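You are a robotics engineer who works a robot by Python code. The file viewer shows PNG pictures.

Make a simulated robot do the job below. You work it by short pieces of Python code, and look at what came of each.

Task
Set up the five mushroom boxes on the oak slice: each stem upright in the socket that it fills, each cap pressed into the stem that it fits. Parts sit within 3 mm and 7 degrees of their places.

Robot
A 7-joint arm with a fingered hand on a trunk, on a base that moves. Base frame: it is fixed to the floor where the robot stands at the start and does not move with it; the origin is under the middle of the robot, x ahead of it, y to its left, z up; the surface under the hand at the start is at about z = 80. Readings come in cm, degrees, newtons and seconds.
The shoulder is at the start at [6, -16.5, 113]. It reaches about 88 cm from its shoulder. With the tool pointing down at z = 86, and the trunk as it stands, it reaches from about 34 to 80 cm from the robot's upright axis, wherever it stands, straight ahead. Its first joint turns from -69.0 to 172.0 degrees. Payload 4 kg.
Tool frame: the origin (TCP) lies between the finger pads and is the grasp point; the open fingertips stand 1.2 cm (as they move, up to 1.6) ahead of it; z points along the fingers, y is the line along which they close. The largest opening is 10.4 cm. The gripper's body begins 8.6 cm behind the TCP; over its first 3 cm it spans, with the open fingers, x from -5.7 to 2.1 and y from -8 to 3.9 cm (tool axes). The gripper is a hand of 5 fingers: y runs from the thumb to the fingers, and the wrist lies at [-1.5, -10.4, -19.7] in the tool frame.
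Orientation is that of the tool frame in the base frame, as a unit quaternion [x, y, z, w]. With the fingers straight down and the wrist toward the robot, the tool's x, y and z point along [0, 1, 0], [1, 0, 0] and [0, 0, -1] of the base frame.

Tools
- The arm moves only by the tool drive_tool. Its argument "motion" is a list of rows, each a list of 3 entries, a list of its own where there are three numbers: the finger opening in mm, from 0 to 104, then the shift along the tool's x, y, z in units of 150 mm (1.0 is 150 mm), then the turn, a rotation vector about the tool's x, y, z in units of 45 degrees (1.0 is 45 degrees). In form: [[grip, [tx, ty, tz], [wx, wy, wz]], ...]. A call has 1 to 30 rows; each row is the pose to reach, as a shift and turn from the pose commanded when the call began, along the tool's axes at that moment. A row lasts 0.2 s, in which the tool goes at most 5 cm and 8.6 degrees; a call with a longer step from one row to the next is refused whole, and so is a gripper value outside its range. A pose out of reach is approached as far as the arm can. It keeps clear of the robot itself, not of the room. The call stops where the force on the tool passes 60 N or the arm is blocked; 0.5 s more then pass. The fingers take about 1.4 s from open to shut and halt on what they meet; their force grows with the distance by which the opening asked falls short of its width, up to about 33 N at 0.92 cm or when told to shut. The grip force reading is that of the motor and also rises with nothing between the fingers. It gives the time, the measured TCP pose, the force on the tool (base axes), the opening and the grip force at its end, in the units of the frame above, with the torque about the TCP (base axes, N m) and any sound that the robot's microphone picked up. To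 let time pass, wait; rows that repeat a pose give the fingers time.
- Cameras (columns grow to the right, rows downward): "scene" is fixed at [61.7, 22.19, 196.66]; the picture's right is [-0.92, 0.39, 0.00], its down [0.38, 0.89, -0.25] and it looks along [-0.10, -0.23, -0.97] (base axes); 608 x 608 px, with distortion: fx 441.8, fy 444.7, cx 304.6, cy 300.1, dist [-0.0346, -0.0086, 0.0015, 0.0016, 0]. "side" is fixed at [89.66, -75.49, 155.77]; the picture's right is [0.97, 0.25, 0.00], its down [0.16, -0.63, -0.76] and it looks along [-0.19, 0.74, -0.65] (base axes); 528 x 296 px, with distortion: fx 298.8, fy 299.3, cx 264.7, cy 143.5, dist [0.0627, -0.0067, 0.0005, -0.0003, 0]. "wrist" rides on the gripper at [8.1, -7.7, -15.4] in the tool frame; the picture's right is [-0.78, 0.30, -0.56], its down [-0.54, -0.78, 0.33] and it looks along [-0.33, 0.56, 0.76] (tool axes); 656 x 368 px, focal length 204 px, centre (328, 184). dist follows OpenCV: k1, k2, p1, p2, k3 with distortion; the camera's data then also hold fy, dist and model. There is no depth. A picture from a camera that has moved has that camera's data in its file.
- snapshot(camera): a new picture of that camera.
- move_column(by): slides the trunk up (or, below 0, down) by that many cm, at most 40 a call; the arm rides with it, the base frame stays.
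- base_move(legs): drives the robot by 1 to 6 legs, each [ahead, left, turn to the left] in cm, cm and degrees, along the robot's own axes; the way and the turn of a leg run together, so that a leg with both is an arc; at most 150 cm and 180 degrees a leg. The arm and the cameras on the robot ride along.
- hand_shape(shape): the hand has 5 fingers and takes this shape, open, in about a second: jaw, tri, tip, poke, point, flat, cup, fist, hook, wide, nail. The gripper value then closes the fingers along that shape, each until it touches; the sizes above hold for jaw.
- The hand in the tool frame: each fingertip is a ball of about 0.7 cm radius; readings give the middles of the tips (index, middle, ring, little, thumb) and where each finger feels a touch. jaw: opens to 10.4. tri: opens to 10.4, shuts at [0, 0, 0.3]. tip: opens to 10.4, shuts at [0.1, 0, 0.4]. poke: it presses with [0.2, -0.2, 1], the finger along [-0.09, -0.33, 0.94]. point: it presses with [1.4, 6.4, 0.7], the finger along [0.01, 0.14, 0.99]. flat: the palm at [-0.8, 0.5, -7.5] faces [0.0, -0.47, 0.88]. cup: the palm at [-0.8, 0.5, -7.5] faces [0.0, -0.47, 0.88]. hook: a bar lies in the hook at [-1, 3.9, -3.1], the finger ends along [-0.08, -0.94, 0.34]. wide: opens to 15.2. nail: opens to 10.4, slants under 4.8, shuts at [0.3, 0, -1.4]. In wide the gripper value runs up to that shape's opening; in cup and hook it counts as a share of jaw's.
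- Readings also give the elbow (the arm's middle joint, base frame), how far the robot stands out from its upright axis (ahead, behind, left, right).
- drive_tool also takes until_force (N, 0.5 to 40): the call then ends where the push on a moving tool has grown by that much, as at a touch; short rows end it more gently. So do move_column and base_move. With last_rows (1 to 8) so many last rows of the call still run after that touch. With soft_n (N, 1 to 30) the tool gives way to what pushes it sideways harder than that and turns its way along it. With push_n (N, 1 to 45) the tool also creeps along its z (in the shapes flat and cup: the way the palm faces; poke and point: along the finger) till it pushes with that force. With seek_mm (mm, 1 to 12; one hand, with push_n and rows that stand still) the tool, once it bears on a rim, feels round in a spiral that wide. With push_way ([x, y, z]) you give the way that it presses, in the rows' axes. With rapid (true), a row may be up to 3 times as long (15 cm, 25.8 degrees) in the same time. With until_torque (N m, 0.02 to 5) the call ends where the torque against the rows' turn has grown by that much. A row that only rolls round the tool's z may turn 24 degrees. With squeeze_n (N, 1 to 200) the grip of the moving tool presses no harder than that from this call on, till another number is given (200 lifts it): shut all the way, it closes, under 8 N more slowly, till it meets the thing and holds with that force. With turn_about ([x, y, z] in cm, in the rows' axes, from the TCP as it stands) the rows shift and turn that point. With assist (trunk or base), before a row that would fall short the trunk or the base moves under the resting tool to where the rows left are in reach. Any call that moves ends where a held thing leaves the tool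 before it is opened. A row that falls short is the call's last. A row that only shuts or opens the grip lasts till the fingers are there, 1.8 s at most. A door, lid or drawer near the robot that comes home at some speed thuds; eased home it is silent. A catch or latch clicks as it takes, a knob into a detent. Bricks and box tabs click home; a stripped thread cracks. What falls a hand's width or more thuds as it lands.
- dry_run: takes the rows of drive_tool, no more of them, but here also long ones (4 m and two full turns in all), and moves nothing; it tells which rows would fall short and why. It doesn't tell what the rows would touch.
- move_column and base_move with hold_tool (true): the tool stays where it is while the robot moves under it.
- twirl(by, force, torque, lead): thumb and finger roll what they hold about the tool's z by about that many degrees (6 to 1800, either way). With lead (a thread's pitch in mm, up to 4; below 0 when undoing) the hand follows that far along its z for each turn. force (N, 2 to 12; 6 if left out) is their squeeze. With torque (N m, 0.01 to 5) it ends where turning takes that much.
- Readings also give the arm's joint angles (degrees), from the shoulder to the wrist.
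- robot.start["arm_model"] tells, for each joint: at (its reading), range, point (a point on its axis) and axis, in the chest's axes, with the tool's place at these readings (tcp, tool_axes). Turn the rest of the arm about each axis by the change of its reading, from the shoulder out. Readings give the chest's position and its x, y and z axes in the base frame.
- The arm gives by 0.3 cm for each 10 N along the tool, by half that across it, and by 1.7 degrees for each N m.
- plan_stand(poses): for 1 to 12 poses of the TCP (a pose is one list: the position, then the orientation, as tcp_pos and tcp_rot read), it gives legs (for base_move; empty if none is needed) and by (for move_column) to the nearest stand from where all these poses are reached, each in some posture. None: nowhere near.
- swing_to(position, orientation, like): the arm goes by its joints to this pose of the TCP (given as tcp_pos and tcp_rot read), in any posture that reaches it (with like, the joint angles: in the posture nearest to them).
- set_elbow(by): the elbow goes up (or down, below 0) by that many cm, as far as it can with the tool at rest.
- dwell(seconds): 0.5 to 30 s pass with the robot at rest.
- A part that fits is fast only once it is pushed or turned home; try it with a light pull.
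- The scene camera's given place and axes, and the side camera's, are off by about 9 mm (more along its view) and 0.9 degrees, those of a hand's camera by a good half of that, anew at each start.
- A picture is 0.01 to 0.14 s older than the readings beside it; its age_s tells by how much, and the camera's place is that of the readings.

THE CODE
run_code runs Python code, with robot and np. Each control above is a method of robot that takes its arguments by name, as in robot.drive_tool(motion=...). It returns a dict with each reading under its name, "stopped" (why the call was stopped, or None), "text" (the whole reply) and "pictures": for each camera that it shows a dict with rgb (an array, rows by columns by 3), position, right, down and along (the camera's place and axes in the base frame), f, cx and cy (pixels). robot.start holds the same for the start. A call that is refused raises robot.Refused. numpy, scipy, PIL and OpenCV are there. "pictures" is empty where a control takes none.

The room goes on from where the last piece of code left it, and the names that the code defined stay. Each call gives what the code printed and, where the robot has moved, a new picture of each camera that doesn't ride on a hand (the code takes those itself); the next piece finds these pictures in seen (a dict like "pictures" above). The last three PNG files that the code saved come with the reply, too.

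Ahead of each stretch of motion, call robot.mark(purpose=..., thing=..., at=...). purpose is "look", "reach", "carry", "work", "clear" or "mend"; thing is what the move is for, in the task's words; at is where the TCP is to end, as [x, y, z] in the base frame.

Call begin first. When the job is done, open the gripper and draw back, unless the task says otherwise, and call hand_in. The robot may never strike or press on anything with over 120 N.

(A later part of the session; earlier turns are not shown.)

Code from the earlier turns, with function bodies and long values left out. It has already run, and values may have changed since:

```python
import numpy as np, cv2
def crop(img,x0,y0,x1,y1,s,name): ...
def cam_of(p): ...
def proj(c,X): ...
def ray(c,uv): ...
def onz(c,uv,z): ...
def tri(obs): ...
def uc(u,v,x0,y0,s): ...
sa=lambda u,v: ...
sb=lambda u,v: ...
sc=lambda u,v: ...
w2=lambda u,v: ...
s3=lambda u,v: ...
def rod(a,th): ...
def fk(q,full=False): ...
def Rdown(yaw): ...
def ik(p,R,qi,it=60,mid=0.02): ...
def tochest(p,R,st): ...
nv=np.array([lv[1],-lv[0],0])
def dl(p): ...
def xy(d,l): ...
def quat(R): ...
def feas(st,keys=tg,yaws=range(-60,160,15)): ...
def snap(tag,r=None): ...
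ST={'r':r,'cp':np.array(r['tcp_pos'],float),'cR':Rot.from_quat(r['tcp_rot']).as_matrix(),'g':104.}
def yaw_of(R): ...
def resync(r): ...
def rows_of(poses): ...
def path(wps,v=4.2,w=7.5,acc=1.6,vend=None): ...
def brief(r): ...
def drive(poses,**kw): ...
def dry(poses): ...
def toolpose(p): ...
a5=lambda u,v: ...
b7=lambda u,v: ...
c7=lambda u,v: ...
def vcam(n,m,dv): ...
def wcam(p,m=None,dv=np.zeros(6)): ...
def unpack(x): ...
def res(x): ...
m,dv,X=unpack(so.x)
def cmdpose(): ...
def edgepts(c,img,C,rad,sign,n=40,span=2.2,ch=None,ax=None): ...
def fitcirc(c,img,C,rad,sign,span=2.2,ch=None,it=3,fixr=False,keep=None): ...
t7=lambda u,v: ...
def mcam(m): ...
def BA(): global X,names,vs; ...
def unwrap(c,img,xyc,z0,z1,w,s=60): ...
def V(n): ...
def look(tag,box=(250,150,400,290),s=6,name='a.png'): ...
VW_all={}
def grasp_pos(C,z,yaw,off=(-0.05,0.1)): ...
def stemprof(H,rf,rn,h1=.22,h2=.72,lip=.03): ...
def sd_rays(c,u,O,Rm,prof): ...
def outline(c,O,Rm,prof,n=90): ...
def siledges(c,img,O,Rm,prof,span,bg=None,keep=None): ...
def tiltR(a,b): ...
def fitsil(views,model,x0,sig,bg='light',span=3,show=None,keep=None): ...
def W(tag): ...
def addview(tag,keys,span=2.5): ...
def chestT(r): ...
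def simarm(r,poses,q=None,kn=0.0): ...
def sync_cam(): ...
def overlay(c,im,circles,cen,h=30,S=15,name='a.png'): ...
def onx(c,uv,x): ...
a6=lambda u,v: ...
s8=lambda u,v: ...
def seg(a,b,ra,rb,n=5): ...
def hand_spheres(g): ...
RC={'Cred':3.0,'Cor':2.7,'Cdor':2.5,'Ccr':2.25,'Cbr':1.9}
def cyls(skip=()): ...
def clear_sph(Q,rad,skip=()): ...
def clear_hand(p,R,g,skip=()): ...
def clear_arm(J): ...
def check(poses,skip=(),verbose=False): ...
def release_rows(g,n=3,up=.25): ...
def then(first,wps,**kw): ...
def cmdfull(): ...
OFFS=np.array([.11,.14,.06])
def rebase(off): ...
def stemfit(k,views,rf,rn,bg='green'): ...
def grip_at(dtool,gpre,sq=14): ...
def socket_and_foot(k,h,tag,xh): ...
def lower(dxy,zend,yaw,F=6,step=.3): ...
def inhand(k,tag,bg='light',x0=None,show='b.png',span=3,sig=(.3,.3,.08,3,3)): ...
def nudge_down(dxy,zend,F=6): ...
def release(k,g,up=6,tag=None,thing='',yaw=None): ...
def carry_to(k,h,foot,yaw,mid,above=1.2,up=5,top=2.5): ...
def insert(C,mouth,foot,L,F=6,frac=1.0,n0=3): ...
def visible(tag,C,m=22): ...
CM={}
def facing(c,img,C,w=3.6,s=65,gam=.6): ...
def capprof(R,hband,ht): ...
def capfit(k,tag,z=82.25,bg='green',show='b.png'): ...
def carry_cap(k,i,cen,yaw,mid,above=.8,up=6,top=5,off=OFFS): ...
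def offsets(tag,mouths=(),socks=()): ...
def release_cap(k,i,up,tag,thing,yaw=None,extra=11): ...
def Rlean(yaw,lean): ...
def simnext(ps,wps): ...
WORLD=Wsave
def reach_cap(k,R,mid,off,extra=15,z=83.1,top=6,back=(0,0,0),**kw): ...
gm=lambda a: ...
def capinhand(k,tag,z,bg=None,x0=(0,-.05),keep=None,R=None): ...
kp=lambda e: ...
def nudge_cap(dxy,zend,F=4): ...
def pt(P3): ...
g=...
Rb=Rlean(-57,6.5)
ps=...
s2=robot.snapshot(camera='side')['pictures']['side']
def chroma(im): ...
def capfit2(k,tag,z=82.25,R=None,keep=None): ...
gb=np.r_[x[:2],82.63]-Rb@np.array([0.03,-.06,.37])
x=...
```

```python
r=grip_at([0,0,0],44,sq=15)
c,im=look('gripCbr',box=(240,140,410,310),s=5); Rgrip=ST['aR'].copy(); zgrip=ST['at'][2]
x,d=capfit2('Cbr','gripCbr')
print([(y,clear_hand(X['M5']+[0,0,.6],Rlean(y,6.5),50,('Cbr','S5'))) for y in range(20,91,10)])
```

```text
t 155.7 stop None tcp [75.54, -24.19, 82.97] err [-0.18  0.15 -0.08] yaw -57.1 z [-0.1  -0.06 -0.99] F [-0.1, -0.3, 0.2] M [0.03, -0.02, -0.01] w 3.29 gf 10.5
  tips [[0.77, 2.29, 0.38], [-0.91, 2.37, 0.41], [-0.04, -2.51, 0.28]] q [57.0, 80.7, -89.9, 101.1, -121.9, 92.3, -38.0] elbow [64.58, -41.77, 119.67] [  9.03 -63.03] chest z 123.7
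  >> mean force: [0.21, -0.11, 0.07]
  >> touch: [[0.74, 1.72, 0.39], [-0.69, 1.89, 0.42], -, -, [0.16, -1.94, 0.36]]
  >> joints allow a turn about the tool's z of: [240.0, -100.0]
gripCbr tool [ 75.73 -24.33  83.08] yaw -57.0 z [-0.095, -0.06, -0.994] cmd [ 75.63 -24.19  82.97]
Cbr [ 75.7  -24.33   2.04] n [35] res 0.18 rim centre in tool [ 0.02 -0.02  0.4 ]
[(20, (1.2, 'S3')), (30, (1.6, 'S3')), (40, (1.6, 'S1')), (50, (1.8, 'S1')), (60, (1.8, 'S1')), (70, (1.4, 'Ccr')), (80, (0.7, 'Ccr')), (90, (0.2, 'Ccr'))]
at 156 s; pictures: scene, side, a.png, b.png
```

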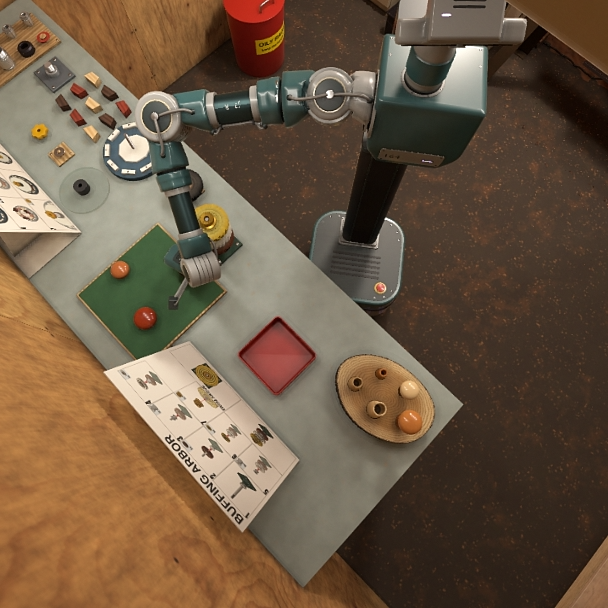

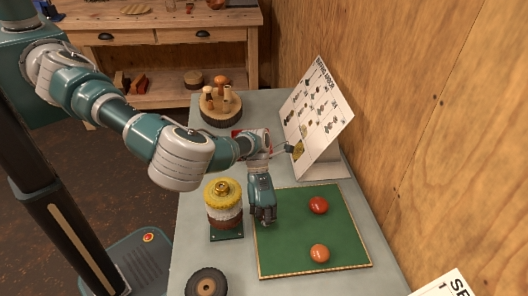

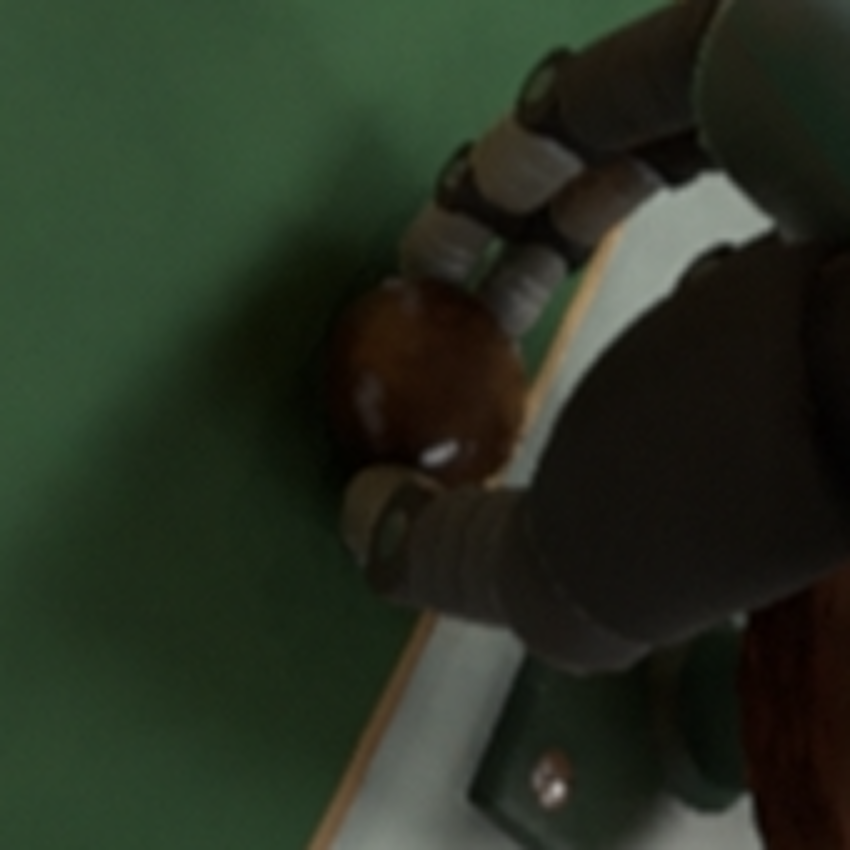

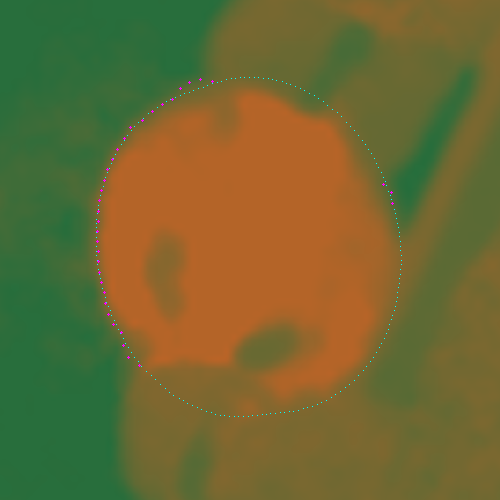

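```python
Rp=Rlean(52,6.5); rebase(OFFS); cen=np.array([0,0,.4])
g=X['M5']+[0,0,1.23+.8]-Rp@cen
ps=path([(ST['cp']+[0,0,4]+nv*.9,Rb,0),(ST['cp']+[0,0,9]+nv*2.2,Rb,0),(np.r_[xy(27,-35),100],Rlean(-10,6.5),0),(np.r_[xy(10,-3),98],Rlean(48,6.5),0),(g+[0,0,4],Rp,0),(g,Rp,0)],vend=.5,acc=1.3)
check([(p,R,40) for p,R,_ in ps],('Cbr',)); print('load clearance',[clear_sph(np.array([p]),np.array([2.0]),('Cbr','S5'))[0] for p,R,_ in ps]); dry(ps)
```

```text
27 rows; hand (1.4, 'arbor') row 0 arm (6.2, 'nut') row 0 ik err 0.00 joint margins [93. 40. 55. 14. 19.  6. 78.] end q [  72.   17.  -92.   99. -145.   91.  -92.] elbow z 114
load clearance [4.1, 4.6, 5.4, 6.3, 6.6, 7.3, 8.3, 9.6, 11.0, 12.6, 14.5, 16.3, 18.5, 21.0, 21.5, 18.3, 15.3, 12.7, 10.4, 8.6, 7.3, 6.5, 5.2, 4.0, 3.3, 3.0, 2.9]
27 rows; every row is in reach
fingertips at the last pose, as now bent (base frame): [[40.6, 24.1, 90.4], [41.9, 23.0, 90.6], [40.8, 20.1, 96.9], [41.5, 19.4, 97.7], [38.2, 19.8, 90.6]]
at 156 s; pictures: scene, side
```

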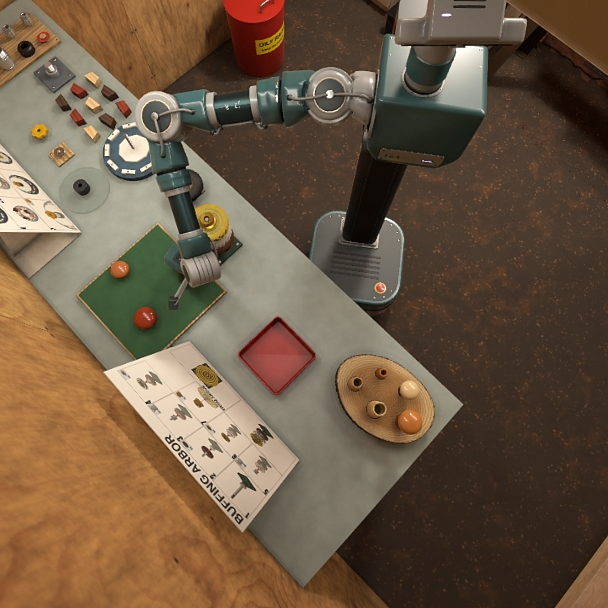

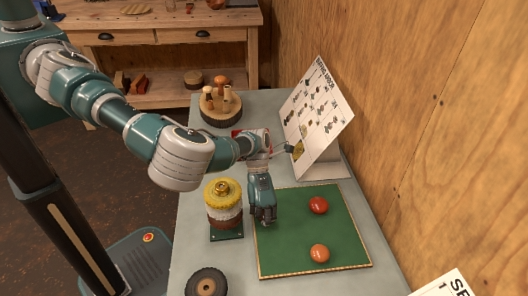

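```python
g=X['M5']+[0,0,1.23+.5]-Rp@cen
ps=path([(ST['cp']+[0,0,4]+nv*.9,Rb,0),(ST['cp']+[0,0,9]+nv*2.2,Rb,0),(np.r_[xy(27,-35),100],Rlean(-10,6.5),0),(np.r_[xy(10,-3),98],Rlean(48,6.5),0),(g+[0,0,4],Rp,0),(g,Rp,0)],vend=.45,acc=1.3)
robot.mark(purpose='carry',thing='smallest cap',at=[float(g[0]),float(g[1]),float(g[2]-1.5)])
r=drive(ps); c,im=look('rimM5',box=(200,120,420,330),s=5)
def capworld(k,tag,zrim_tool,R=None,keep=None,bg=None,x0=(0,0),chrom=False):
    """level cap whose rim centre lies at tool z = zrim_tool"""
    p=VW_all[tag]; t,Rt=toolpose(p); c=wcam(p); R=R or RC[k]
    mod=lambda x:(t+Rt@np.r_[x[:2],zrim_tool]-[0,0,.43],np.eye(3),capprof(x[2],.88,RC[k]*.5))
    x,so,n=fitsil([(c,chroma(p['rgb']) if chrom else p['rgb'])],mod,[*x0,R],[.3,.3,.03],bg=bg,show='b.png',span=2.5,keep=keep)
    Cw=t+Rt@np.r_[x[:2],zrim_tool]; print(k,'rim centre in tool',x,'n',n,'res %.2f'%(np.median(np.abs(so.fun))*.4),'world',Cw); return Cw
if not r['stopped']:
    o=offsets('rimM5',[],['H5']); Cw=capworld('Cbr','rimM5',.4,keep=lambda e:(e[:,1]<234)); print('cap - mouth',Cw-X['M5'])
```

```text
t 161.6 stop None tcp [39.67, 21.82, 90.66] err [-0.23 -0.16 -0.04] yaw 52.0 z [ 0.09 -0.07 -0.99] F [0.6, 0.3, -0.4] M [-0.02, 0.0, 0.01] w 3.22 gf 14.7
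  tips [[0.89, 2.17, 0.38], [-0.96, 2.21, 0.39], [-0.04, -2.51, 0.28]] q [77.5, 17.1, -97.7, 100.5, -141.1, 88.9, -87.2] elbow [56.93, -6.31, 115.79] [ 15.31 -27.31] chest z 123.41
  >> touch: [[0.73, 1.81, 0.38], [-0.81, 1.79, 0.44], -, -, [0.02, -1.97, 0.22]]
  >> joints allow a turn about the tool's z of: [280.0, -70.0]
rimM5 tool [39.93 21.96 90.8 ] yaw 52.0 z [0.087, -0.065, -0.994] cmd [39.73 21.83 90.61]
H5 d [ 0.01 -0.03  0.  ] e 0.027 n 18
Cbr rim centre in tool [ 0.04 -0.07  1.91] n [70] res 0.20 world [39.89 21.9  90.4 ]
cap - mouth [-0.04 -0.05  1.83]
at 162 s; pictures: scene, side, a.png, b.png
```

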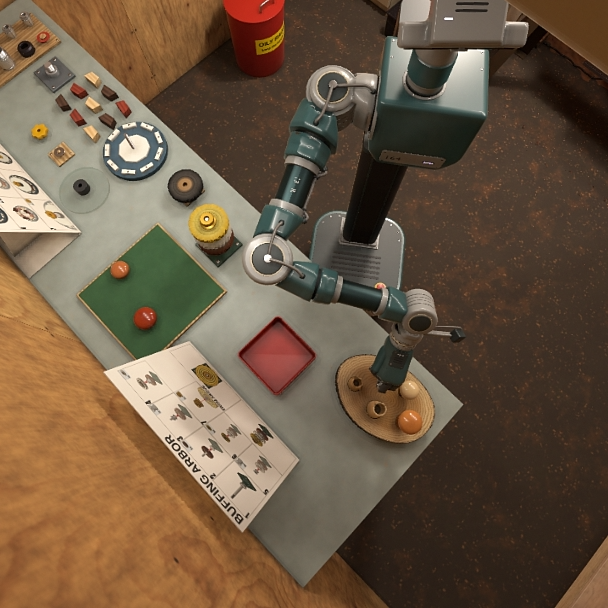

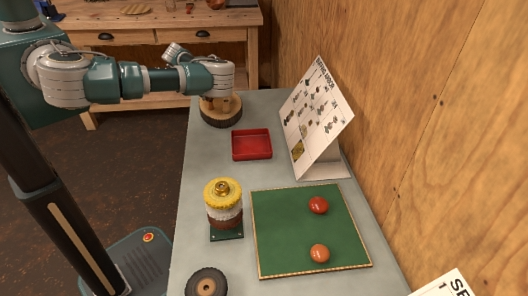

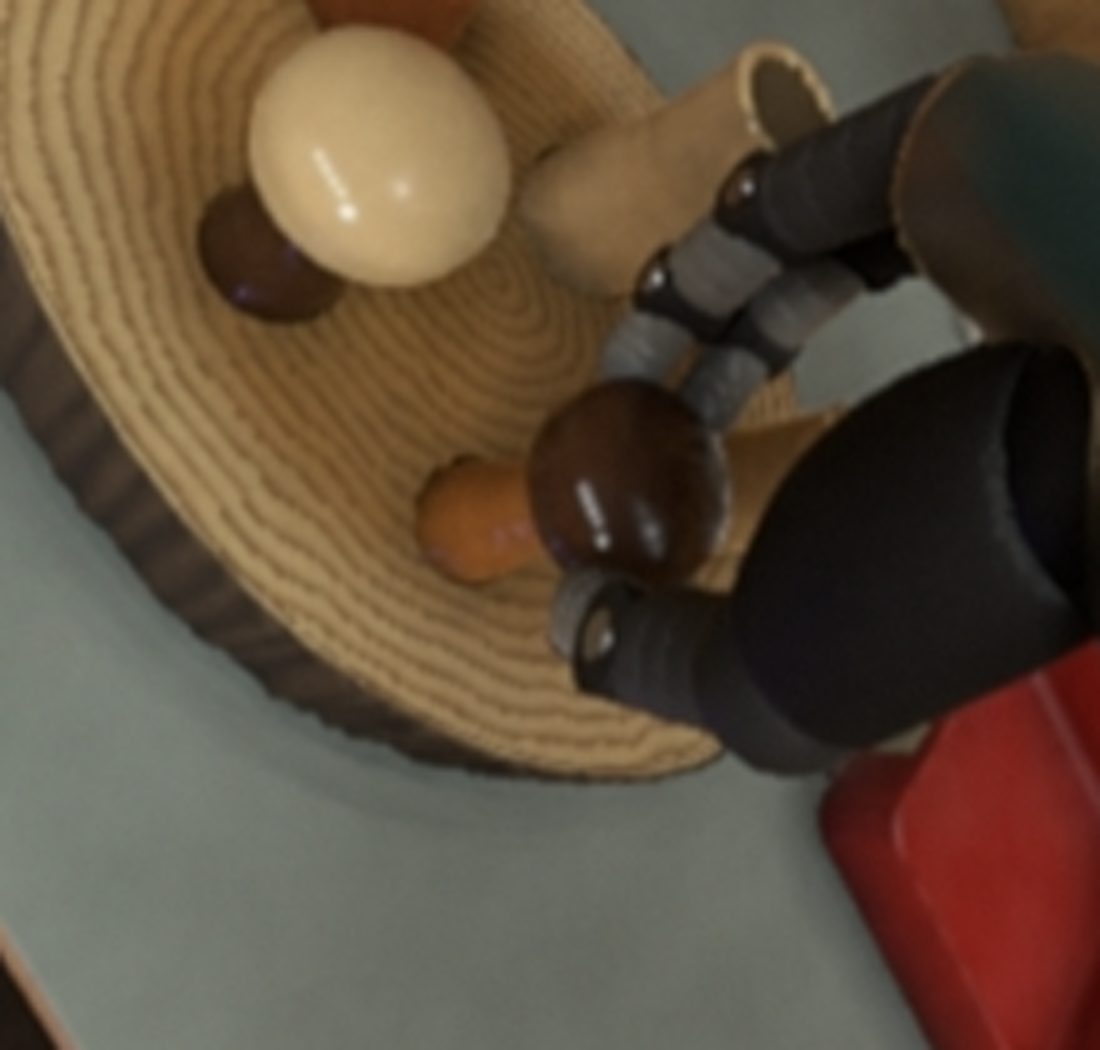

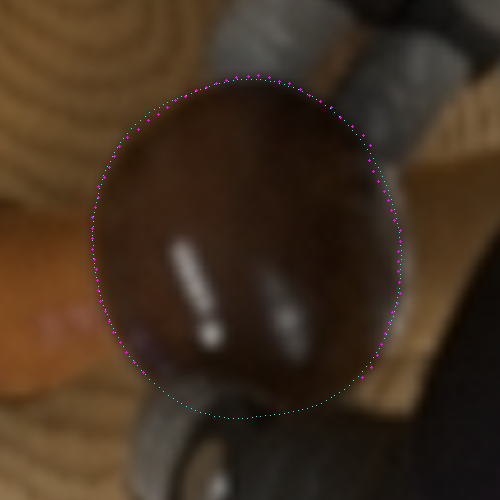

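```python
robot.mark(purpose='work',thing='smallest cap',at=[39.95,22.0,89.2])
r=lower([.07,.02],88.6,52,F=4,step=.2); c,im=look('inM5',box=(250,150,400,290),s=6)
o=offsets('inM5',[],['H5']); Cw=capworld('Cbr','inM5',.4,keep=lambda e:(e[:,1]<234)); print('cap - mouth',Cw-X['M5']-o[0],'plug depth',1.23-(Cw-X['M5'])[2])
```

```text
t 163.5 stop stopped in row 7: the force on the tool changed by as much as was asked; the commanded pose now lies on the row's line, as far along as the tool got tcp [39.85, 21.74, 89.94] err [-0.15 -0.24  1.26] yaw 52.0 z [ 0.09 -0.07 -0.99] F [-0.6, -0.6, 1.8] M [-0.02, 0.01, 0.02] w 3.2 gf 15.2
  tips [[0.85, 2.12, 0.36], [-0.96, 2.21, 0.39], [-0.04, -2.51, 0.28]] q [76.8, 17.1, -98.3, 100.1, -141.8, 88.2, -86.9] elbow [56.61, -6.53, 115.42] [ 14.93 -27.39] chest z 123.4
  >> touch: [[0.67, 1.7, 0.32], [-0.77, 1.76, 0.33], -, -, [0.03, -1.97, 0.25]]
  >> joints allow a turn about the tool's z of: [280.0, -70.0]
  >> stopped in row 7: the force on the tool changed by as much as was asked; the commanded pose now lies on the row's line, as far along as the tool got
inM5 tool [39.92 21.82 90.01] yaw 52.1 z [0.086, -0.064, -0.994] cmd [39.8  21.84 89.87]
H5 d [-0.06 -0.07  0.  ] e 0.029 n 19
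Cbr rim centre in tool [ 0.04 -0.11  1.93] n [69] res 0.21 world [39.85 21.73 89.61]
cap - mouth [-0.02 -0.15  1.04] plug depth 0.1859417730270212
at 164 s; pictures: scene, side, a.png, b.png
```

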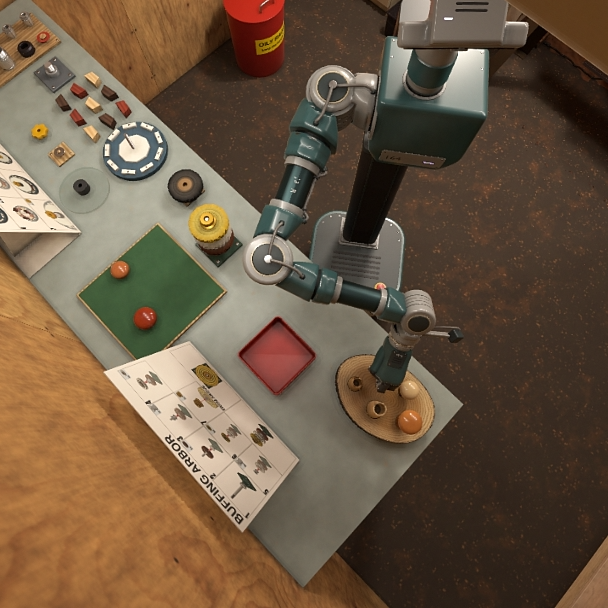

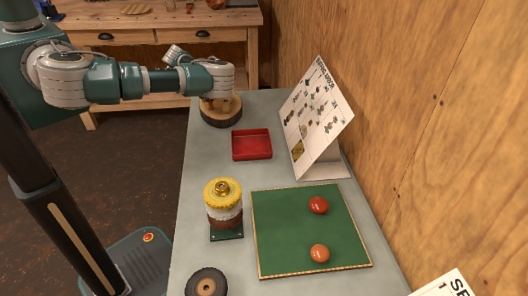

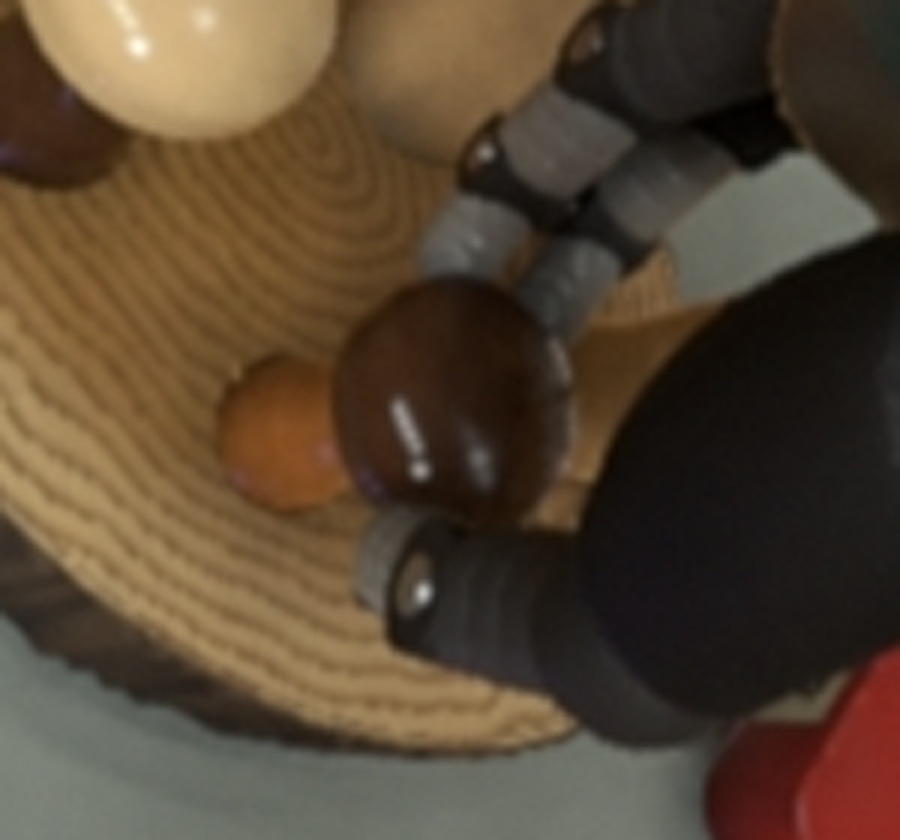

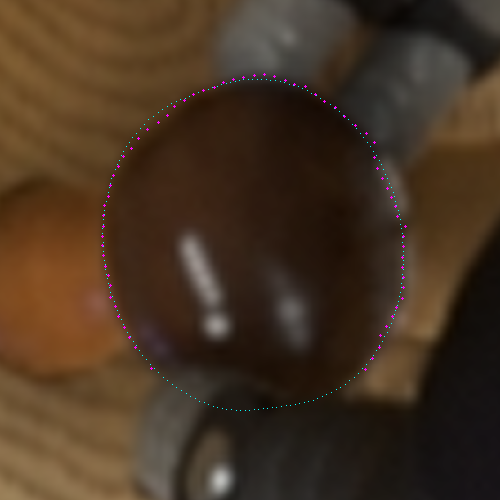

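```python
r=nudge_cap([-.01,.18],88.6); c,im=look('inM5b',box=(250,150,400,290),s=6)
o=offsets('inM5b',[],['H5']); Cw=capworld('Cbr','inM5b',.4,keep=lambda e:(e[:,1]<234)); print('cap - mouth',Cw-X['M5']-o[0],'plug depth',1.23-(Cw-X['M5'])[2])
```

```text
t 165.8 stop stopped in row 9: the force on the tool changed by as much as was asked; the commanded pose now lies on the row's line, as far along as the tool got tcp [39.86, 22.0, 89.28] err [-0.05  0.    0.68] yaw 52.0 z [ 0.09 -0.06 -0.99] F [0.4, 0.5, 0.7] M [0.01, -0.01, 0.0] w 3.2 gf 14.6
  tips [[0.85, 2.12, 0.36], [-0.96, 2.21, 0.39], [0.03, -2.62, 0.24]] q [76.4, 16.8, -98.8, 99.1, -142.4, 87.4, -86.8] elbow [56.65, -6.59, 115.27] [ 14.95 -27.46] chest z 123.4
  >> touch: [[0.68, 1.64, 0.28], [-0.78, 1.74, 0.41], -, -, [0.01, -2.03, 0.32]]
  >> joints allow a turn about the tool's z of: [280.0, -70.0]
  >> stopped in row 9: the force on the tool changed by as much as was asked; the commanded pose now lies on the row's line, as far along as the tool got
inM5b tool [39.92 22.19 89.28] yaw 52.0 z [0.087, -0.064, -0.994] cmd [39.81 21.99 89.21]
H5 d [-0.13  0.05  0.  ] e 0.023 n 17
Cbr rim centre in tool [ 0.05 -0.11  1.92] n [70] res 0.26 world [39.86 22.11 88.88]
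cap - mouth [0.05 0.11 0.31] plug depth 0.9222462228547061
at 166 s; pictures: scene, side, a.png, b.png
```

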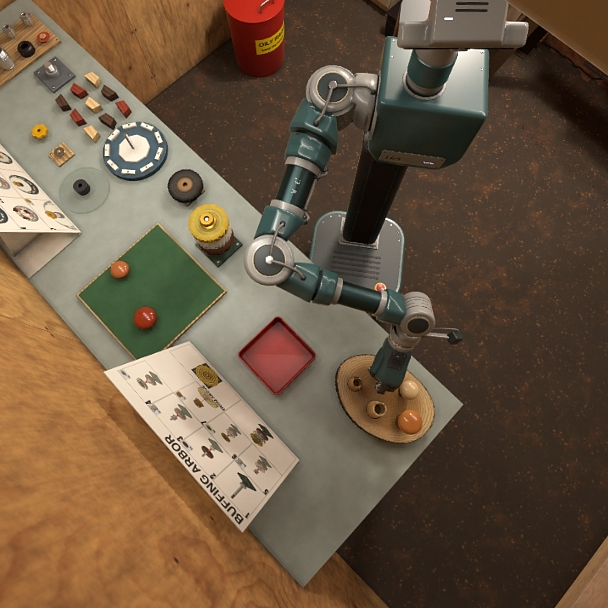

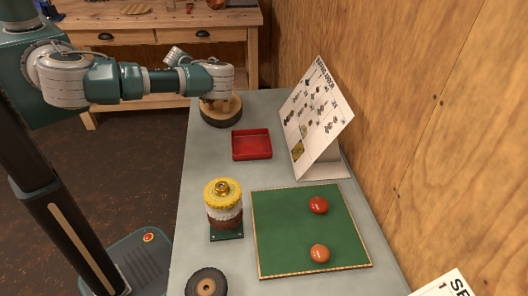

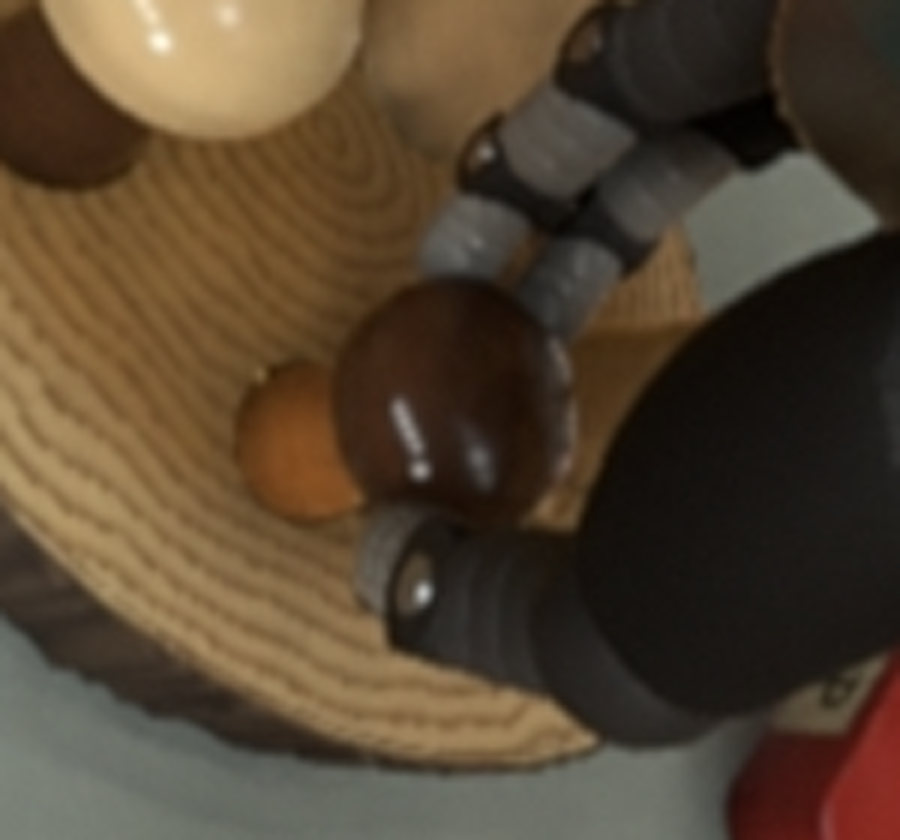

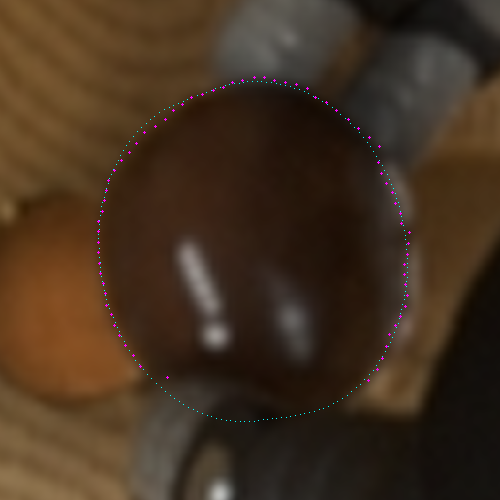

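```python
pw=[float(a) for a in ST['cR'].T@np.array([0,0,-1.])]
r=drive([(ST['cp'],ST['cR'],0)]*4,push_n=12,push_way=pw); c,im=look('pressM5',box=(250,150,400,290),s=6)
```

```text
t 166.8 stop None tcp [39.9, 22.05, 89.14] err [ 0.04  0.05 -0.14] yaw 51.9 z [ 0.09 -0.07 -0.99] F [0.5, 0.2, 10.8] M [0.01, 0.01, 0.0] w 3.12 gf 15.2
  tips [[0.79, 2.04, 0.45], [-0.79, 2.16, 0.46], [0.03, -2.62, 0.24]] q [76.3, 16.4, -99.0, 98.4, -142.4, 87.4, -87.0] elbow [56.48, -6.44, 115.28] [ 14.85 -27.26] chest z 123.43
  >> mean force: [0.51, -0.37, 8.13]
  >> touch: [[0.67, 1.74, 0.37], [-0.71, 1.83, 0.41], -, -, [0.04, -2.08, 0.41]]
  >> joints allow a turn about the tool's z of: [280.0, -70.0]
  >> heard: snap
pressM5 tool [40.04 22.1  89.22] yaw 52.0 z [0.091, -0.067, -0.994] cmd [39.89 21.99 88.52]
at 167 s; pictures: scene, side, a.png
```

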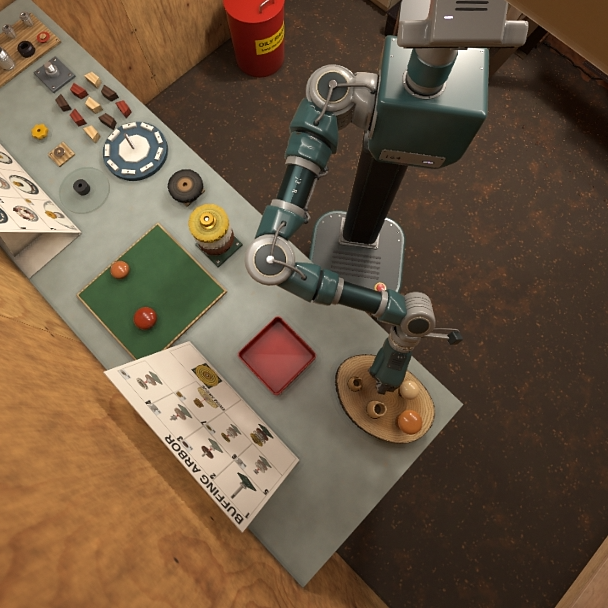

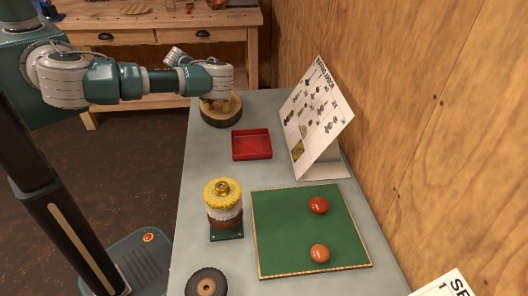

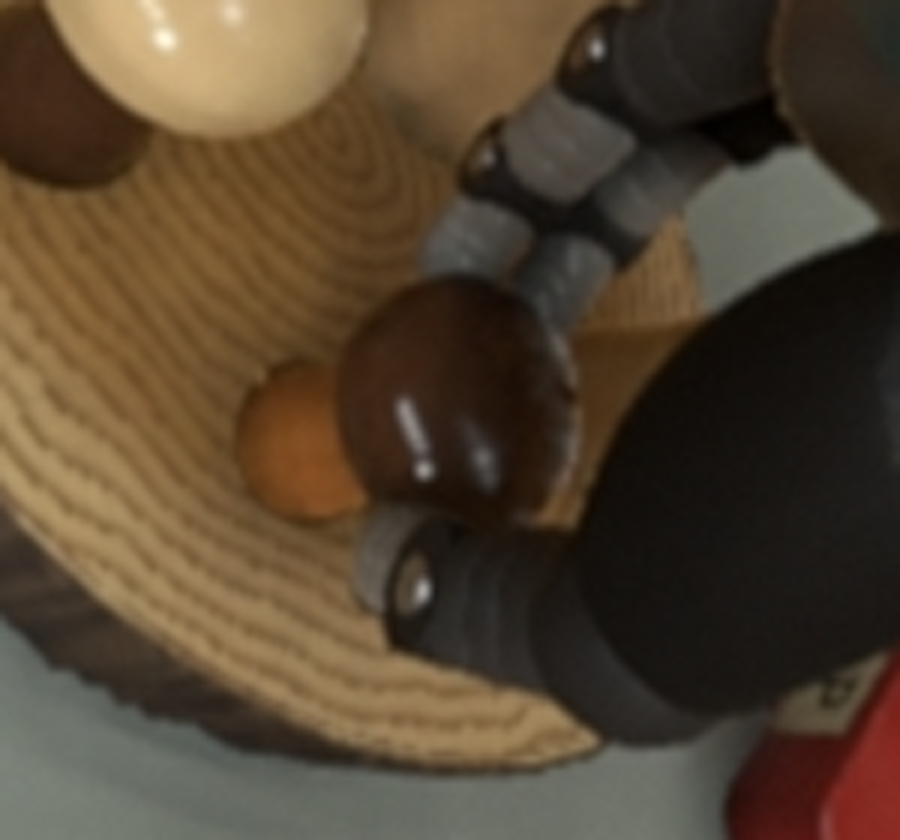

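```python
def release_cap(k,i,up,tag,thing,extra=11):
    za=ST['at'][2]; rebase(OFFS); p0=np.r_[ST['cp'][:2],za]; g=RC[k]*20+extra
    y=yaw_of(ST['cR'])
    ps=then([(p0,ST['cR'],g)]*3,[(p0+[0,0,up*.5],ST['cR'],g),(p0+[0,0,up],y,g)],acc=1.6)
    cl=min(clear_hand(p,R,gg,(k,'S'+i)) for p,R,gg in ps); print('clearance',cl); assert cl[0]>.7
    robot.mark(purpose='clear',thing=thing,at=[float(a) for a in p0+[0,0,up]])
    r=drive(ps); WORLD[k]=X['M'+i]+[0,0,.6]
    return look(tag,box=(170,90,420,330),s=4,name='b.png')
c,im=release_cap('Cbr','5',7,'relM5','smallest cap')
for t in ['atS1','atS4','atCor','slipCor']:
    try: capfit('Cdor',t,bg='light',show=None)
    except Exception as ex: print(t,ex)
ps,g=reach_cap('Cdor',Rdown(0),[(15,-8,99,45),(32,-42,99,12)],[.2,.12,.05],extra=15,top=7,z=83.0); dry(ps)
print([(y,clear_hand(X['M3']+[0,0,.6],Rdown(y),61,('Cdor','S3'))) for y in range(20,91,10)])
```

```text
clearance (1.7, 'S1')
t 168.8 stop None tcp [39.62, 21.92, 96.19] err [-0.37 -0.2  -0.03] yaw 51.8 z [-0.  0. -1.] F [-0.9, 0.4, 0.1] M [-0.02, -0.01, -0.05] w 4.89 gf 0.0
  tips [[0.92, 3.08, 0.42], [-0.95, 3.28, 0.39], [-0.01, -3.29, 0.35]] q [81.2, 21.4, -92.9, 106.3, -136.9, 88.3, -86.5] elbow [58.97, -8.28, 118.38] [ 16.46 -29.9 ] chest z 123.44
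  >> joints allow a turn about the tool's z of: [280.0, -60.0]
relM5 tool [39.83 22.   96.33] yaw 51.9 z [0.001, 0.002, -1.0] cmd [39.83 21.95 96.12]
Cdor [ 93.07 -32.02   2.57   0.27] n [64] res 0.19 underside in tool [-4.9  -7.68  7.06]
Cdor [ 93.01 -31.61   2.46   0.78] n [51] res 0.12 underside in tool [-8.73 -1.9   3.98]
Cdor [ 93.04 -31.74   2.45   0.84] n [88] res 0.17 underside in tool [9.1  7.28 0.79]
Cdor [ 93.17 -31.83   2.48   0.8 ] n [86] res 0.19 underside in tool [9.04 7.57 3.81]
26 rows; hand (5.0, 'S1') row 0 arm (9.7, 'arbor') row 25 ik err 0.00 joint margins [87. 44. 34. 14. 27. 25. 56.] end q [  72.   92. -113.   77. -128.   30. -102.] elbow z 123
26 rows; every row is in reach
fingertips at the last pose, as now bent (base frame): [[96.0, -31.0, 82.6], [96.1, -32.8, 82.6], [92.2, -34.4, 88.6], [92.1, -35.5, 89.2], [89.6, -31.9, 82.7]]
[(20, (1.4, 'Cbr')), (30, (1.9, 'Cbr')), (40, (2.5, 'Cbr')), (50, (3.0, 'S1')), (60, (2.2, 'S1')), (70, (1.5, 'S1')), (80, (0.9, 'S1')), (90, (0.6, 'S1'))]
at 169 s; pictures: scene, side, b.png
```

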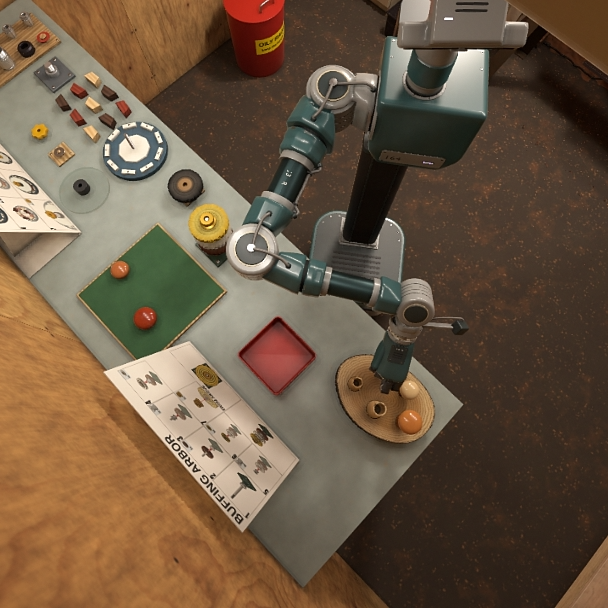

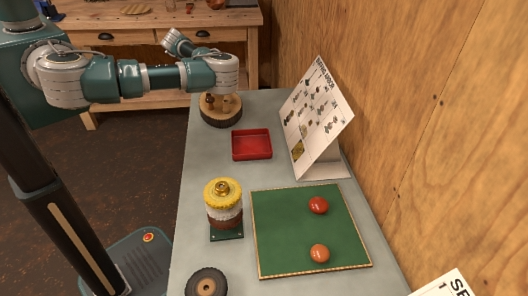

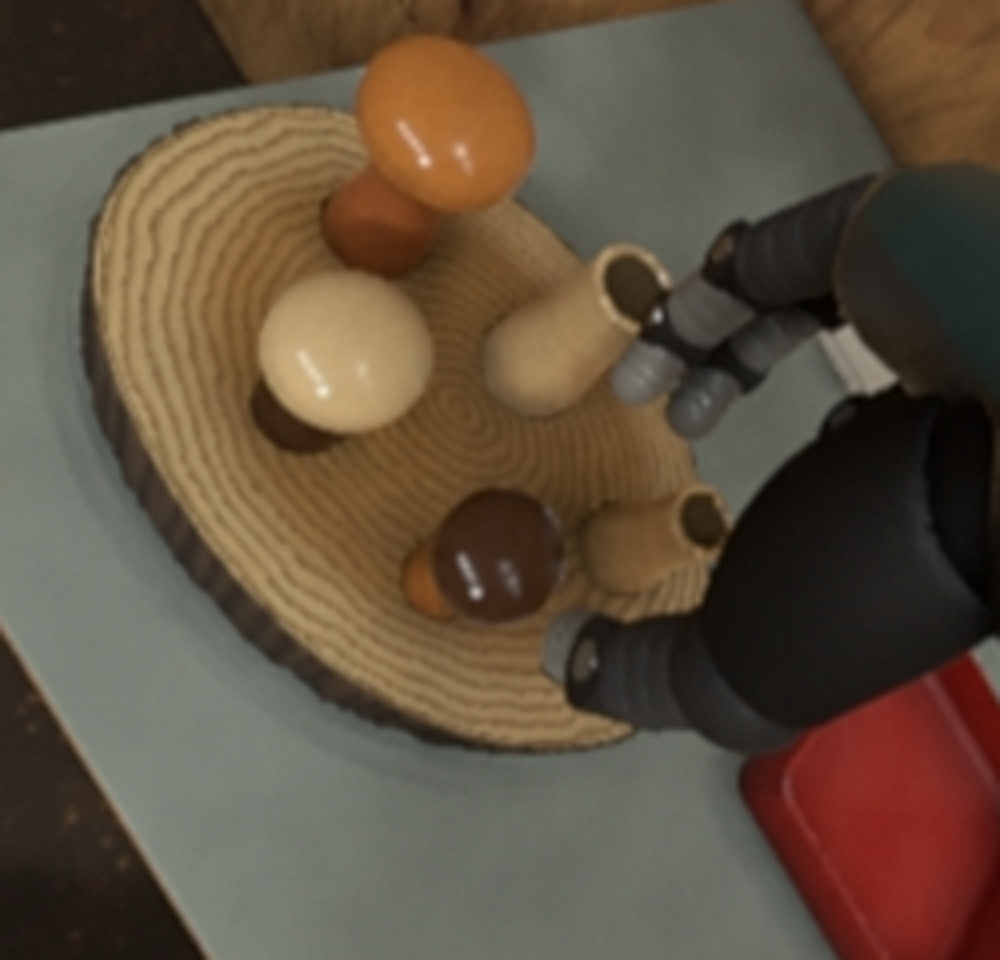

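```python
CM['Cdor'][:2]=[93.08,-31.76]; RC['Cdor']=2.48
ps,g=reach_cap('Cdor',Rdown(8),[(15,-8,99,45),(32,-42,99,16)],[.2,.12,.05],extra=15,top=7,z=83.0)
robot.mark(purpose='reach',thing='middle cap',at=[float(a) for a in g])
r=drive(ps); c,im=look('atCdor',box=(240,140,410,310),s=5)
x,d=capfit('Cdor','atCdor')
```

```text
26 rows; hand (5.0, 'S1') row 0 arm (10.3, 'arbor') row 25 ik err 0.00 joint margins [87. 43. 33. 14. 27. 25. 44.] end q [  72.   93. -114.   76. -122.   23. -114.] elbow z 123
t 174.4 stop None tcp [92.9, -31.86, 83.0] err [-0.18 -0.1  -0.  ] yaw 8.2 z [-0. -0. -1.] F [-0.2, -1.1, -0.3] M [-0.01, -0.02, -0.01] w 6.44 gf 0.1
  tips [[0.95, 3.78, 0.31], [-0.89, 3.83, 0.37], [-0.03, -4.04, 0.35]] q [65.4, 94.5, -105.8, 78.5, -123.8, 24.8, -112.8] elbow [61.4, -48.27, 122.63] [  3.63 -67.86] chest z 123.02
  >> joints allow a turn about the tool's z of: [120.0, 0.0]
atCdor tool [ 93.07 -31.87  83.07] yaw 8.2 z [-0.003, -0.003, -1.0] cmd [ 92.89 -31.88  82.99]
Cdor [ 92.99 -31.95   2.5    0.93] n [59] res 0.21 underside in tool [-0.07 -0.08  0.82]
at 174 s; pictures: scene, side, a.png, b.png
```

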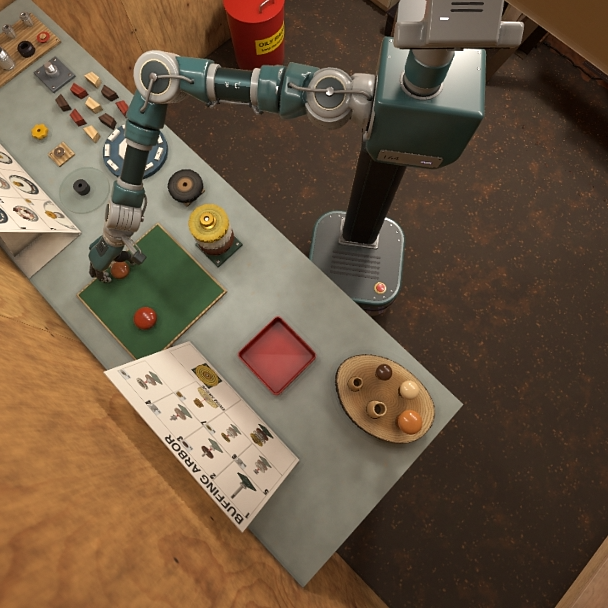

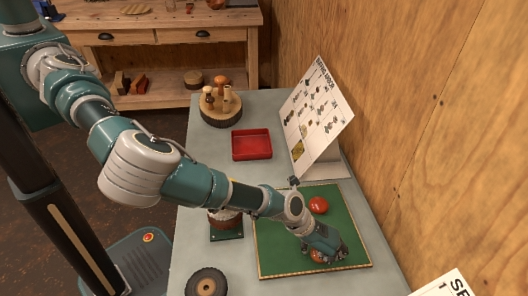

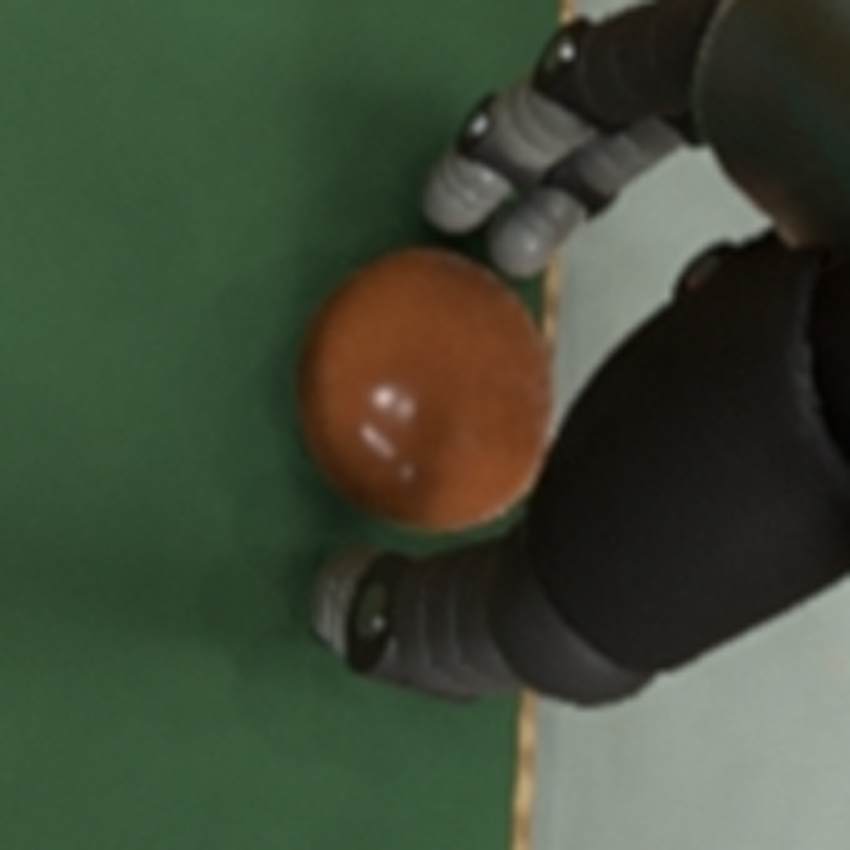

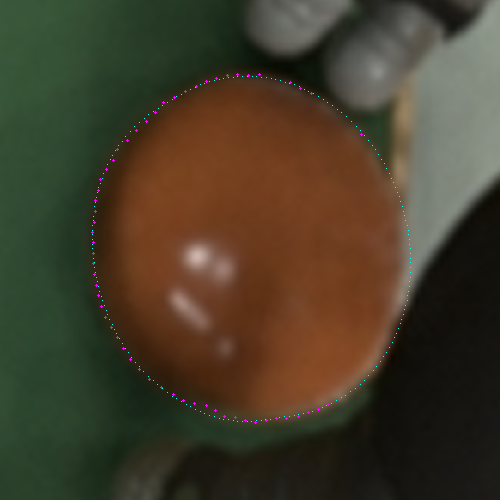

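```python
r=grip_at([0,0,.05],55,sq=15)
c,im=look('gripCdor',box=(240,140,410,310),s=5)
x,d=capfit('Cdor','gripCdor'); zc=d[2]
ps,g,L=carry_cap('Cdor','3',d[:2],50,[(32,-42,99,16),(19,-8,99,46)],above=.5,up=6,top=4.5); dry(ps)
```

```text
t 175.8 stop None tcp [92.98, -31.86, 82.99] err [-0.09  0.01 -0.03] yaw 8.0 z [-0. -0. -1.] F [0.7, 0.2, -0.5] M [-0.01, 0.03, -0.04] w 4.23 gf 14.7
  tips [[0.96, 2.66, 0.35], [-0.88, 2.56, 0.35], [-0.03, -3.22, 0.31]] q [65.3, 94.5, -105.9, 78.5, -124.0, 24.8, -112.5] elbow [61.4, -48.27, 122.63] [  3.63 -67.86] chest z 123.02
  >> touch: [[0.67, 2.18, 0.42], [-0.67, 2.08, 0.41], -, -, [0.02, -2.75, 0.3]]
  >> joints allow a turn about the tool's z of: [120.0, 0.0]
gripCdor tool [ 93.02 -31.84  82.92] yaw 8.2 z [-0.002, -0.002, -1.0] cmd [ 92.86 -31.85  82.87]
Cdor [ 93.25 -32.07   2.47   0.9 ] n [11] res 0.19 underside in tool [-0.26  0.19  0.67]
26 rows; hand (1.7, 'S3') row 25 arm (10.8, 'arbor') row 0 ik err 0.00 joint margins [91. 43. 42. 18. 22. 28. 47.] end q [  74.   29.  -89.  101. -142.   82.  -94.] elbow z 115
load clearance [10.4, 10.7, 11.8, 11.6, 11.2, 11.3, 12.1, 11.8, 11.9, 12.6, 14.1, 15.7, 17.0, 18.3, 19.6, 20.9, 18.5, 15.1, 12.0, 9.5, 7.3, 5.2, 4.2, 3.7, 3.2, 3.0]
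26 rows; every row is in reach
fingertips at the last pose, as now bent (base frame): [[47.6, 24.0, 91.7], [49.0, 22.8, 91.7], [48.1, 19.3, 97.8], [48.9, 18.5, 98.4], [44.6, 19.0, 91.8]]
at 176 s; pictures: scene, side, a.png, b.png
```

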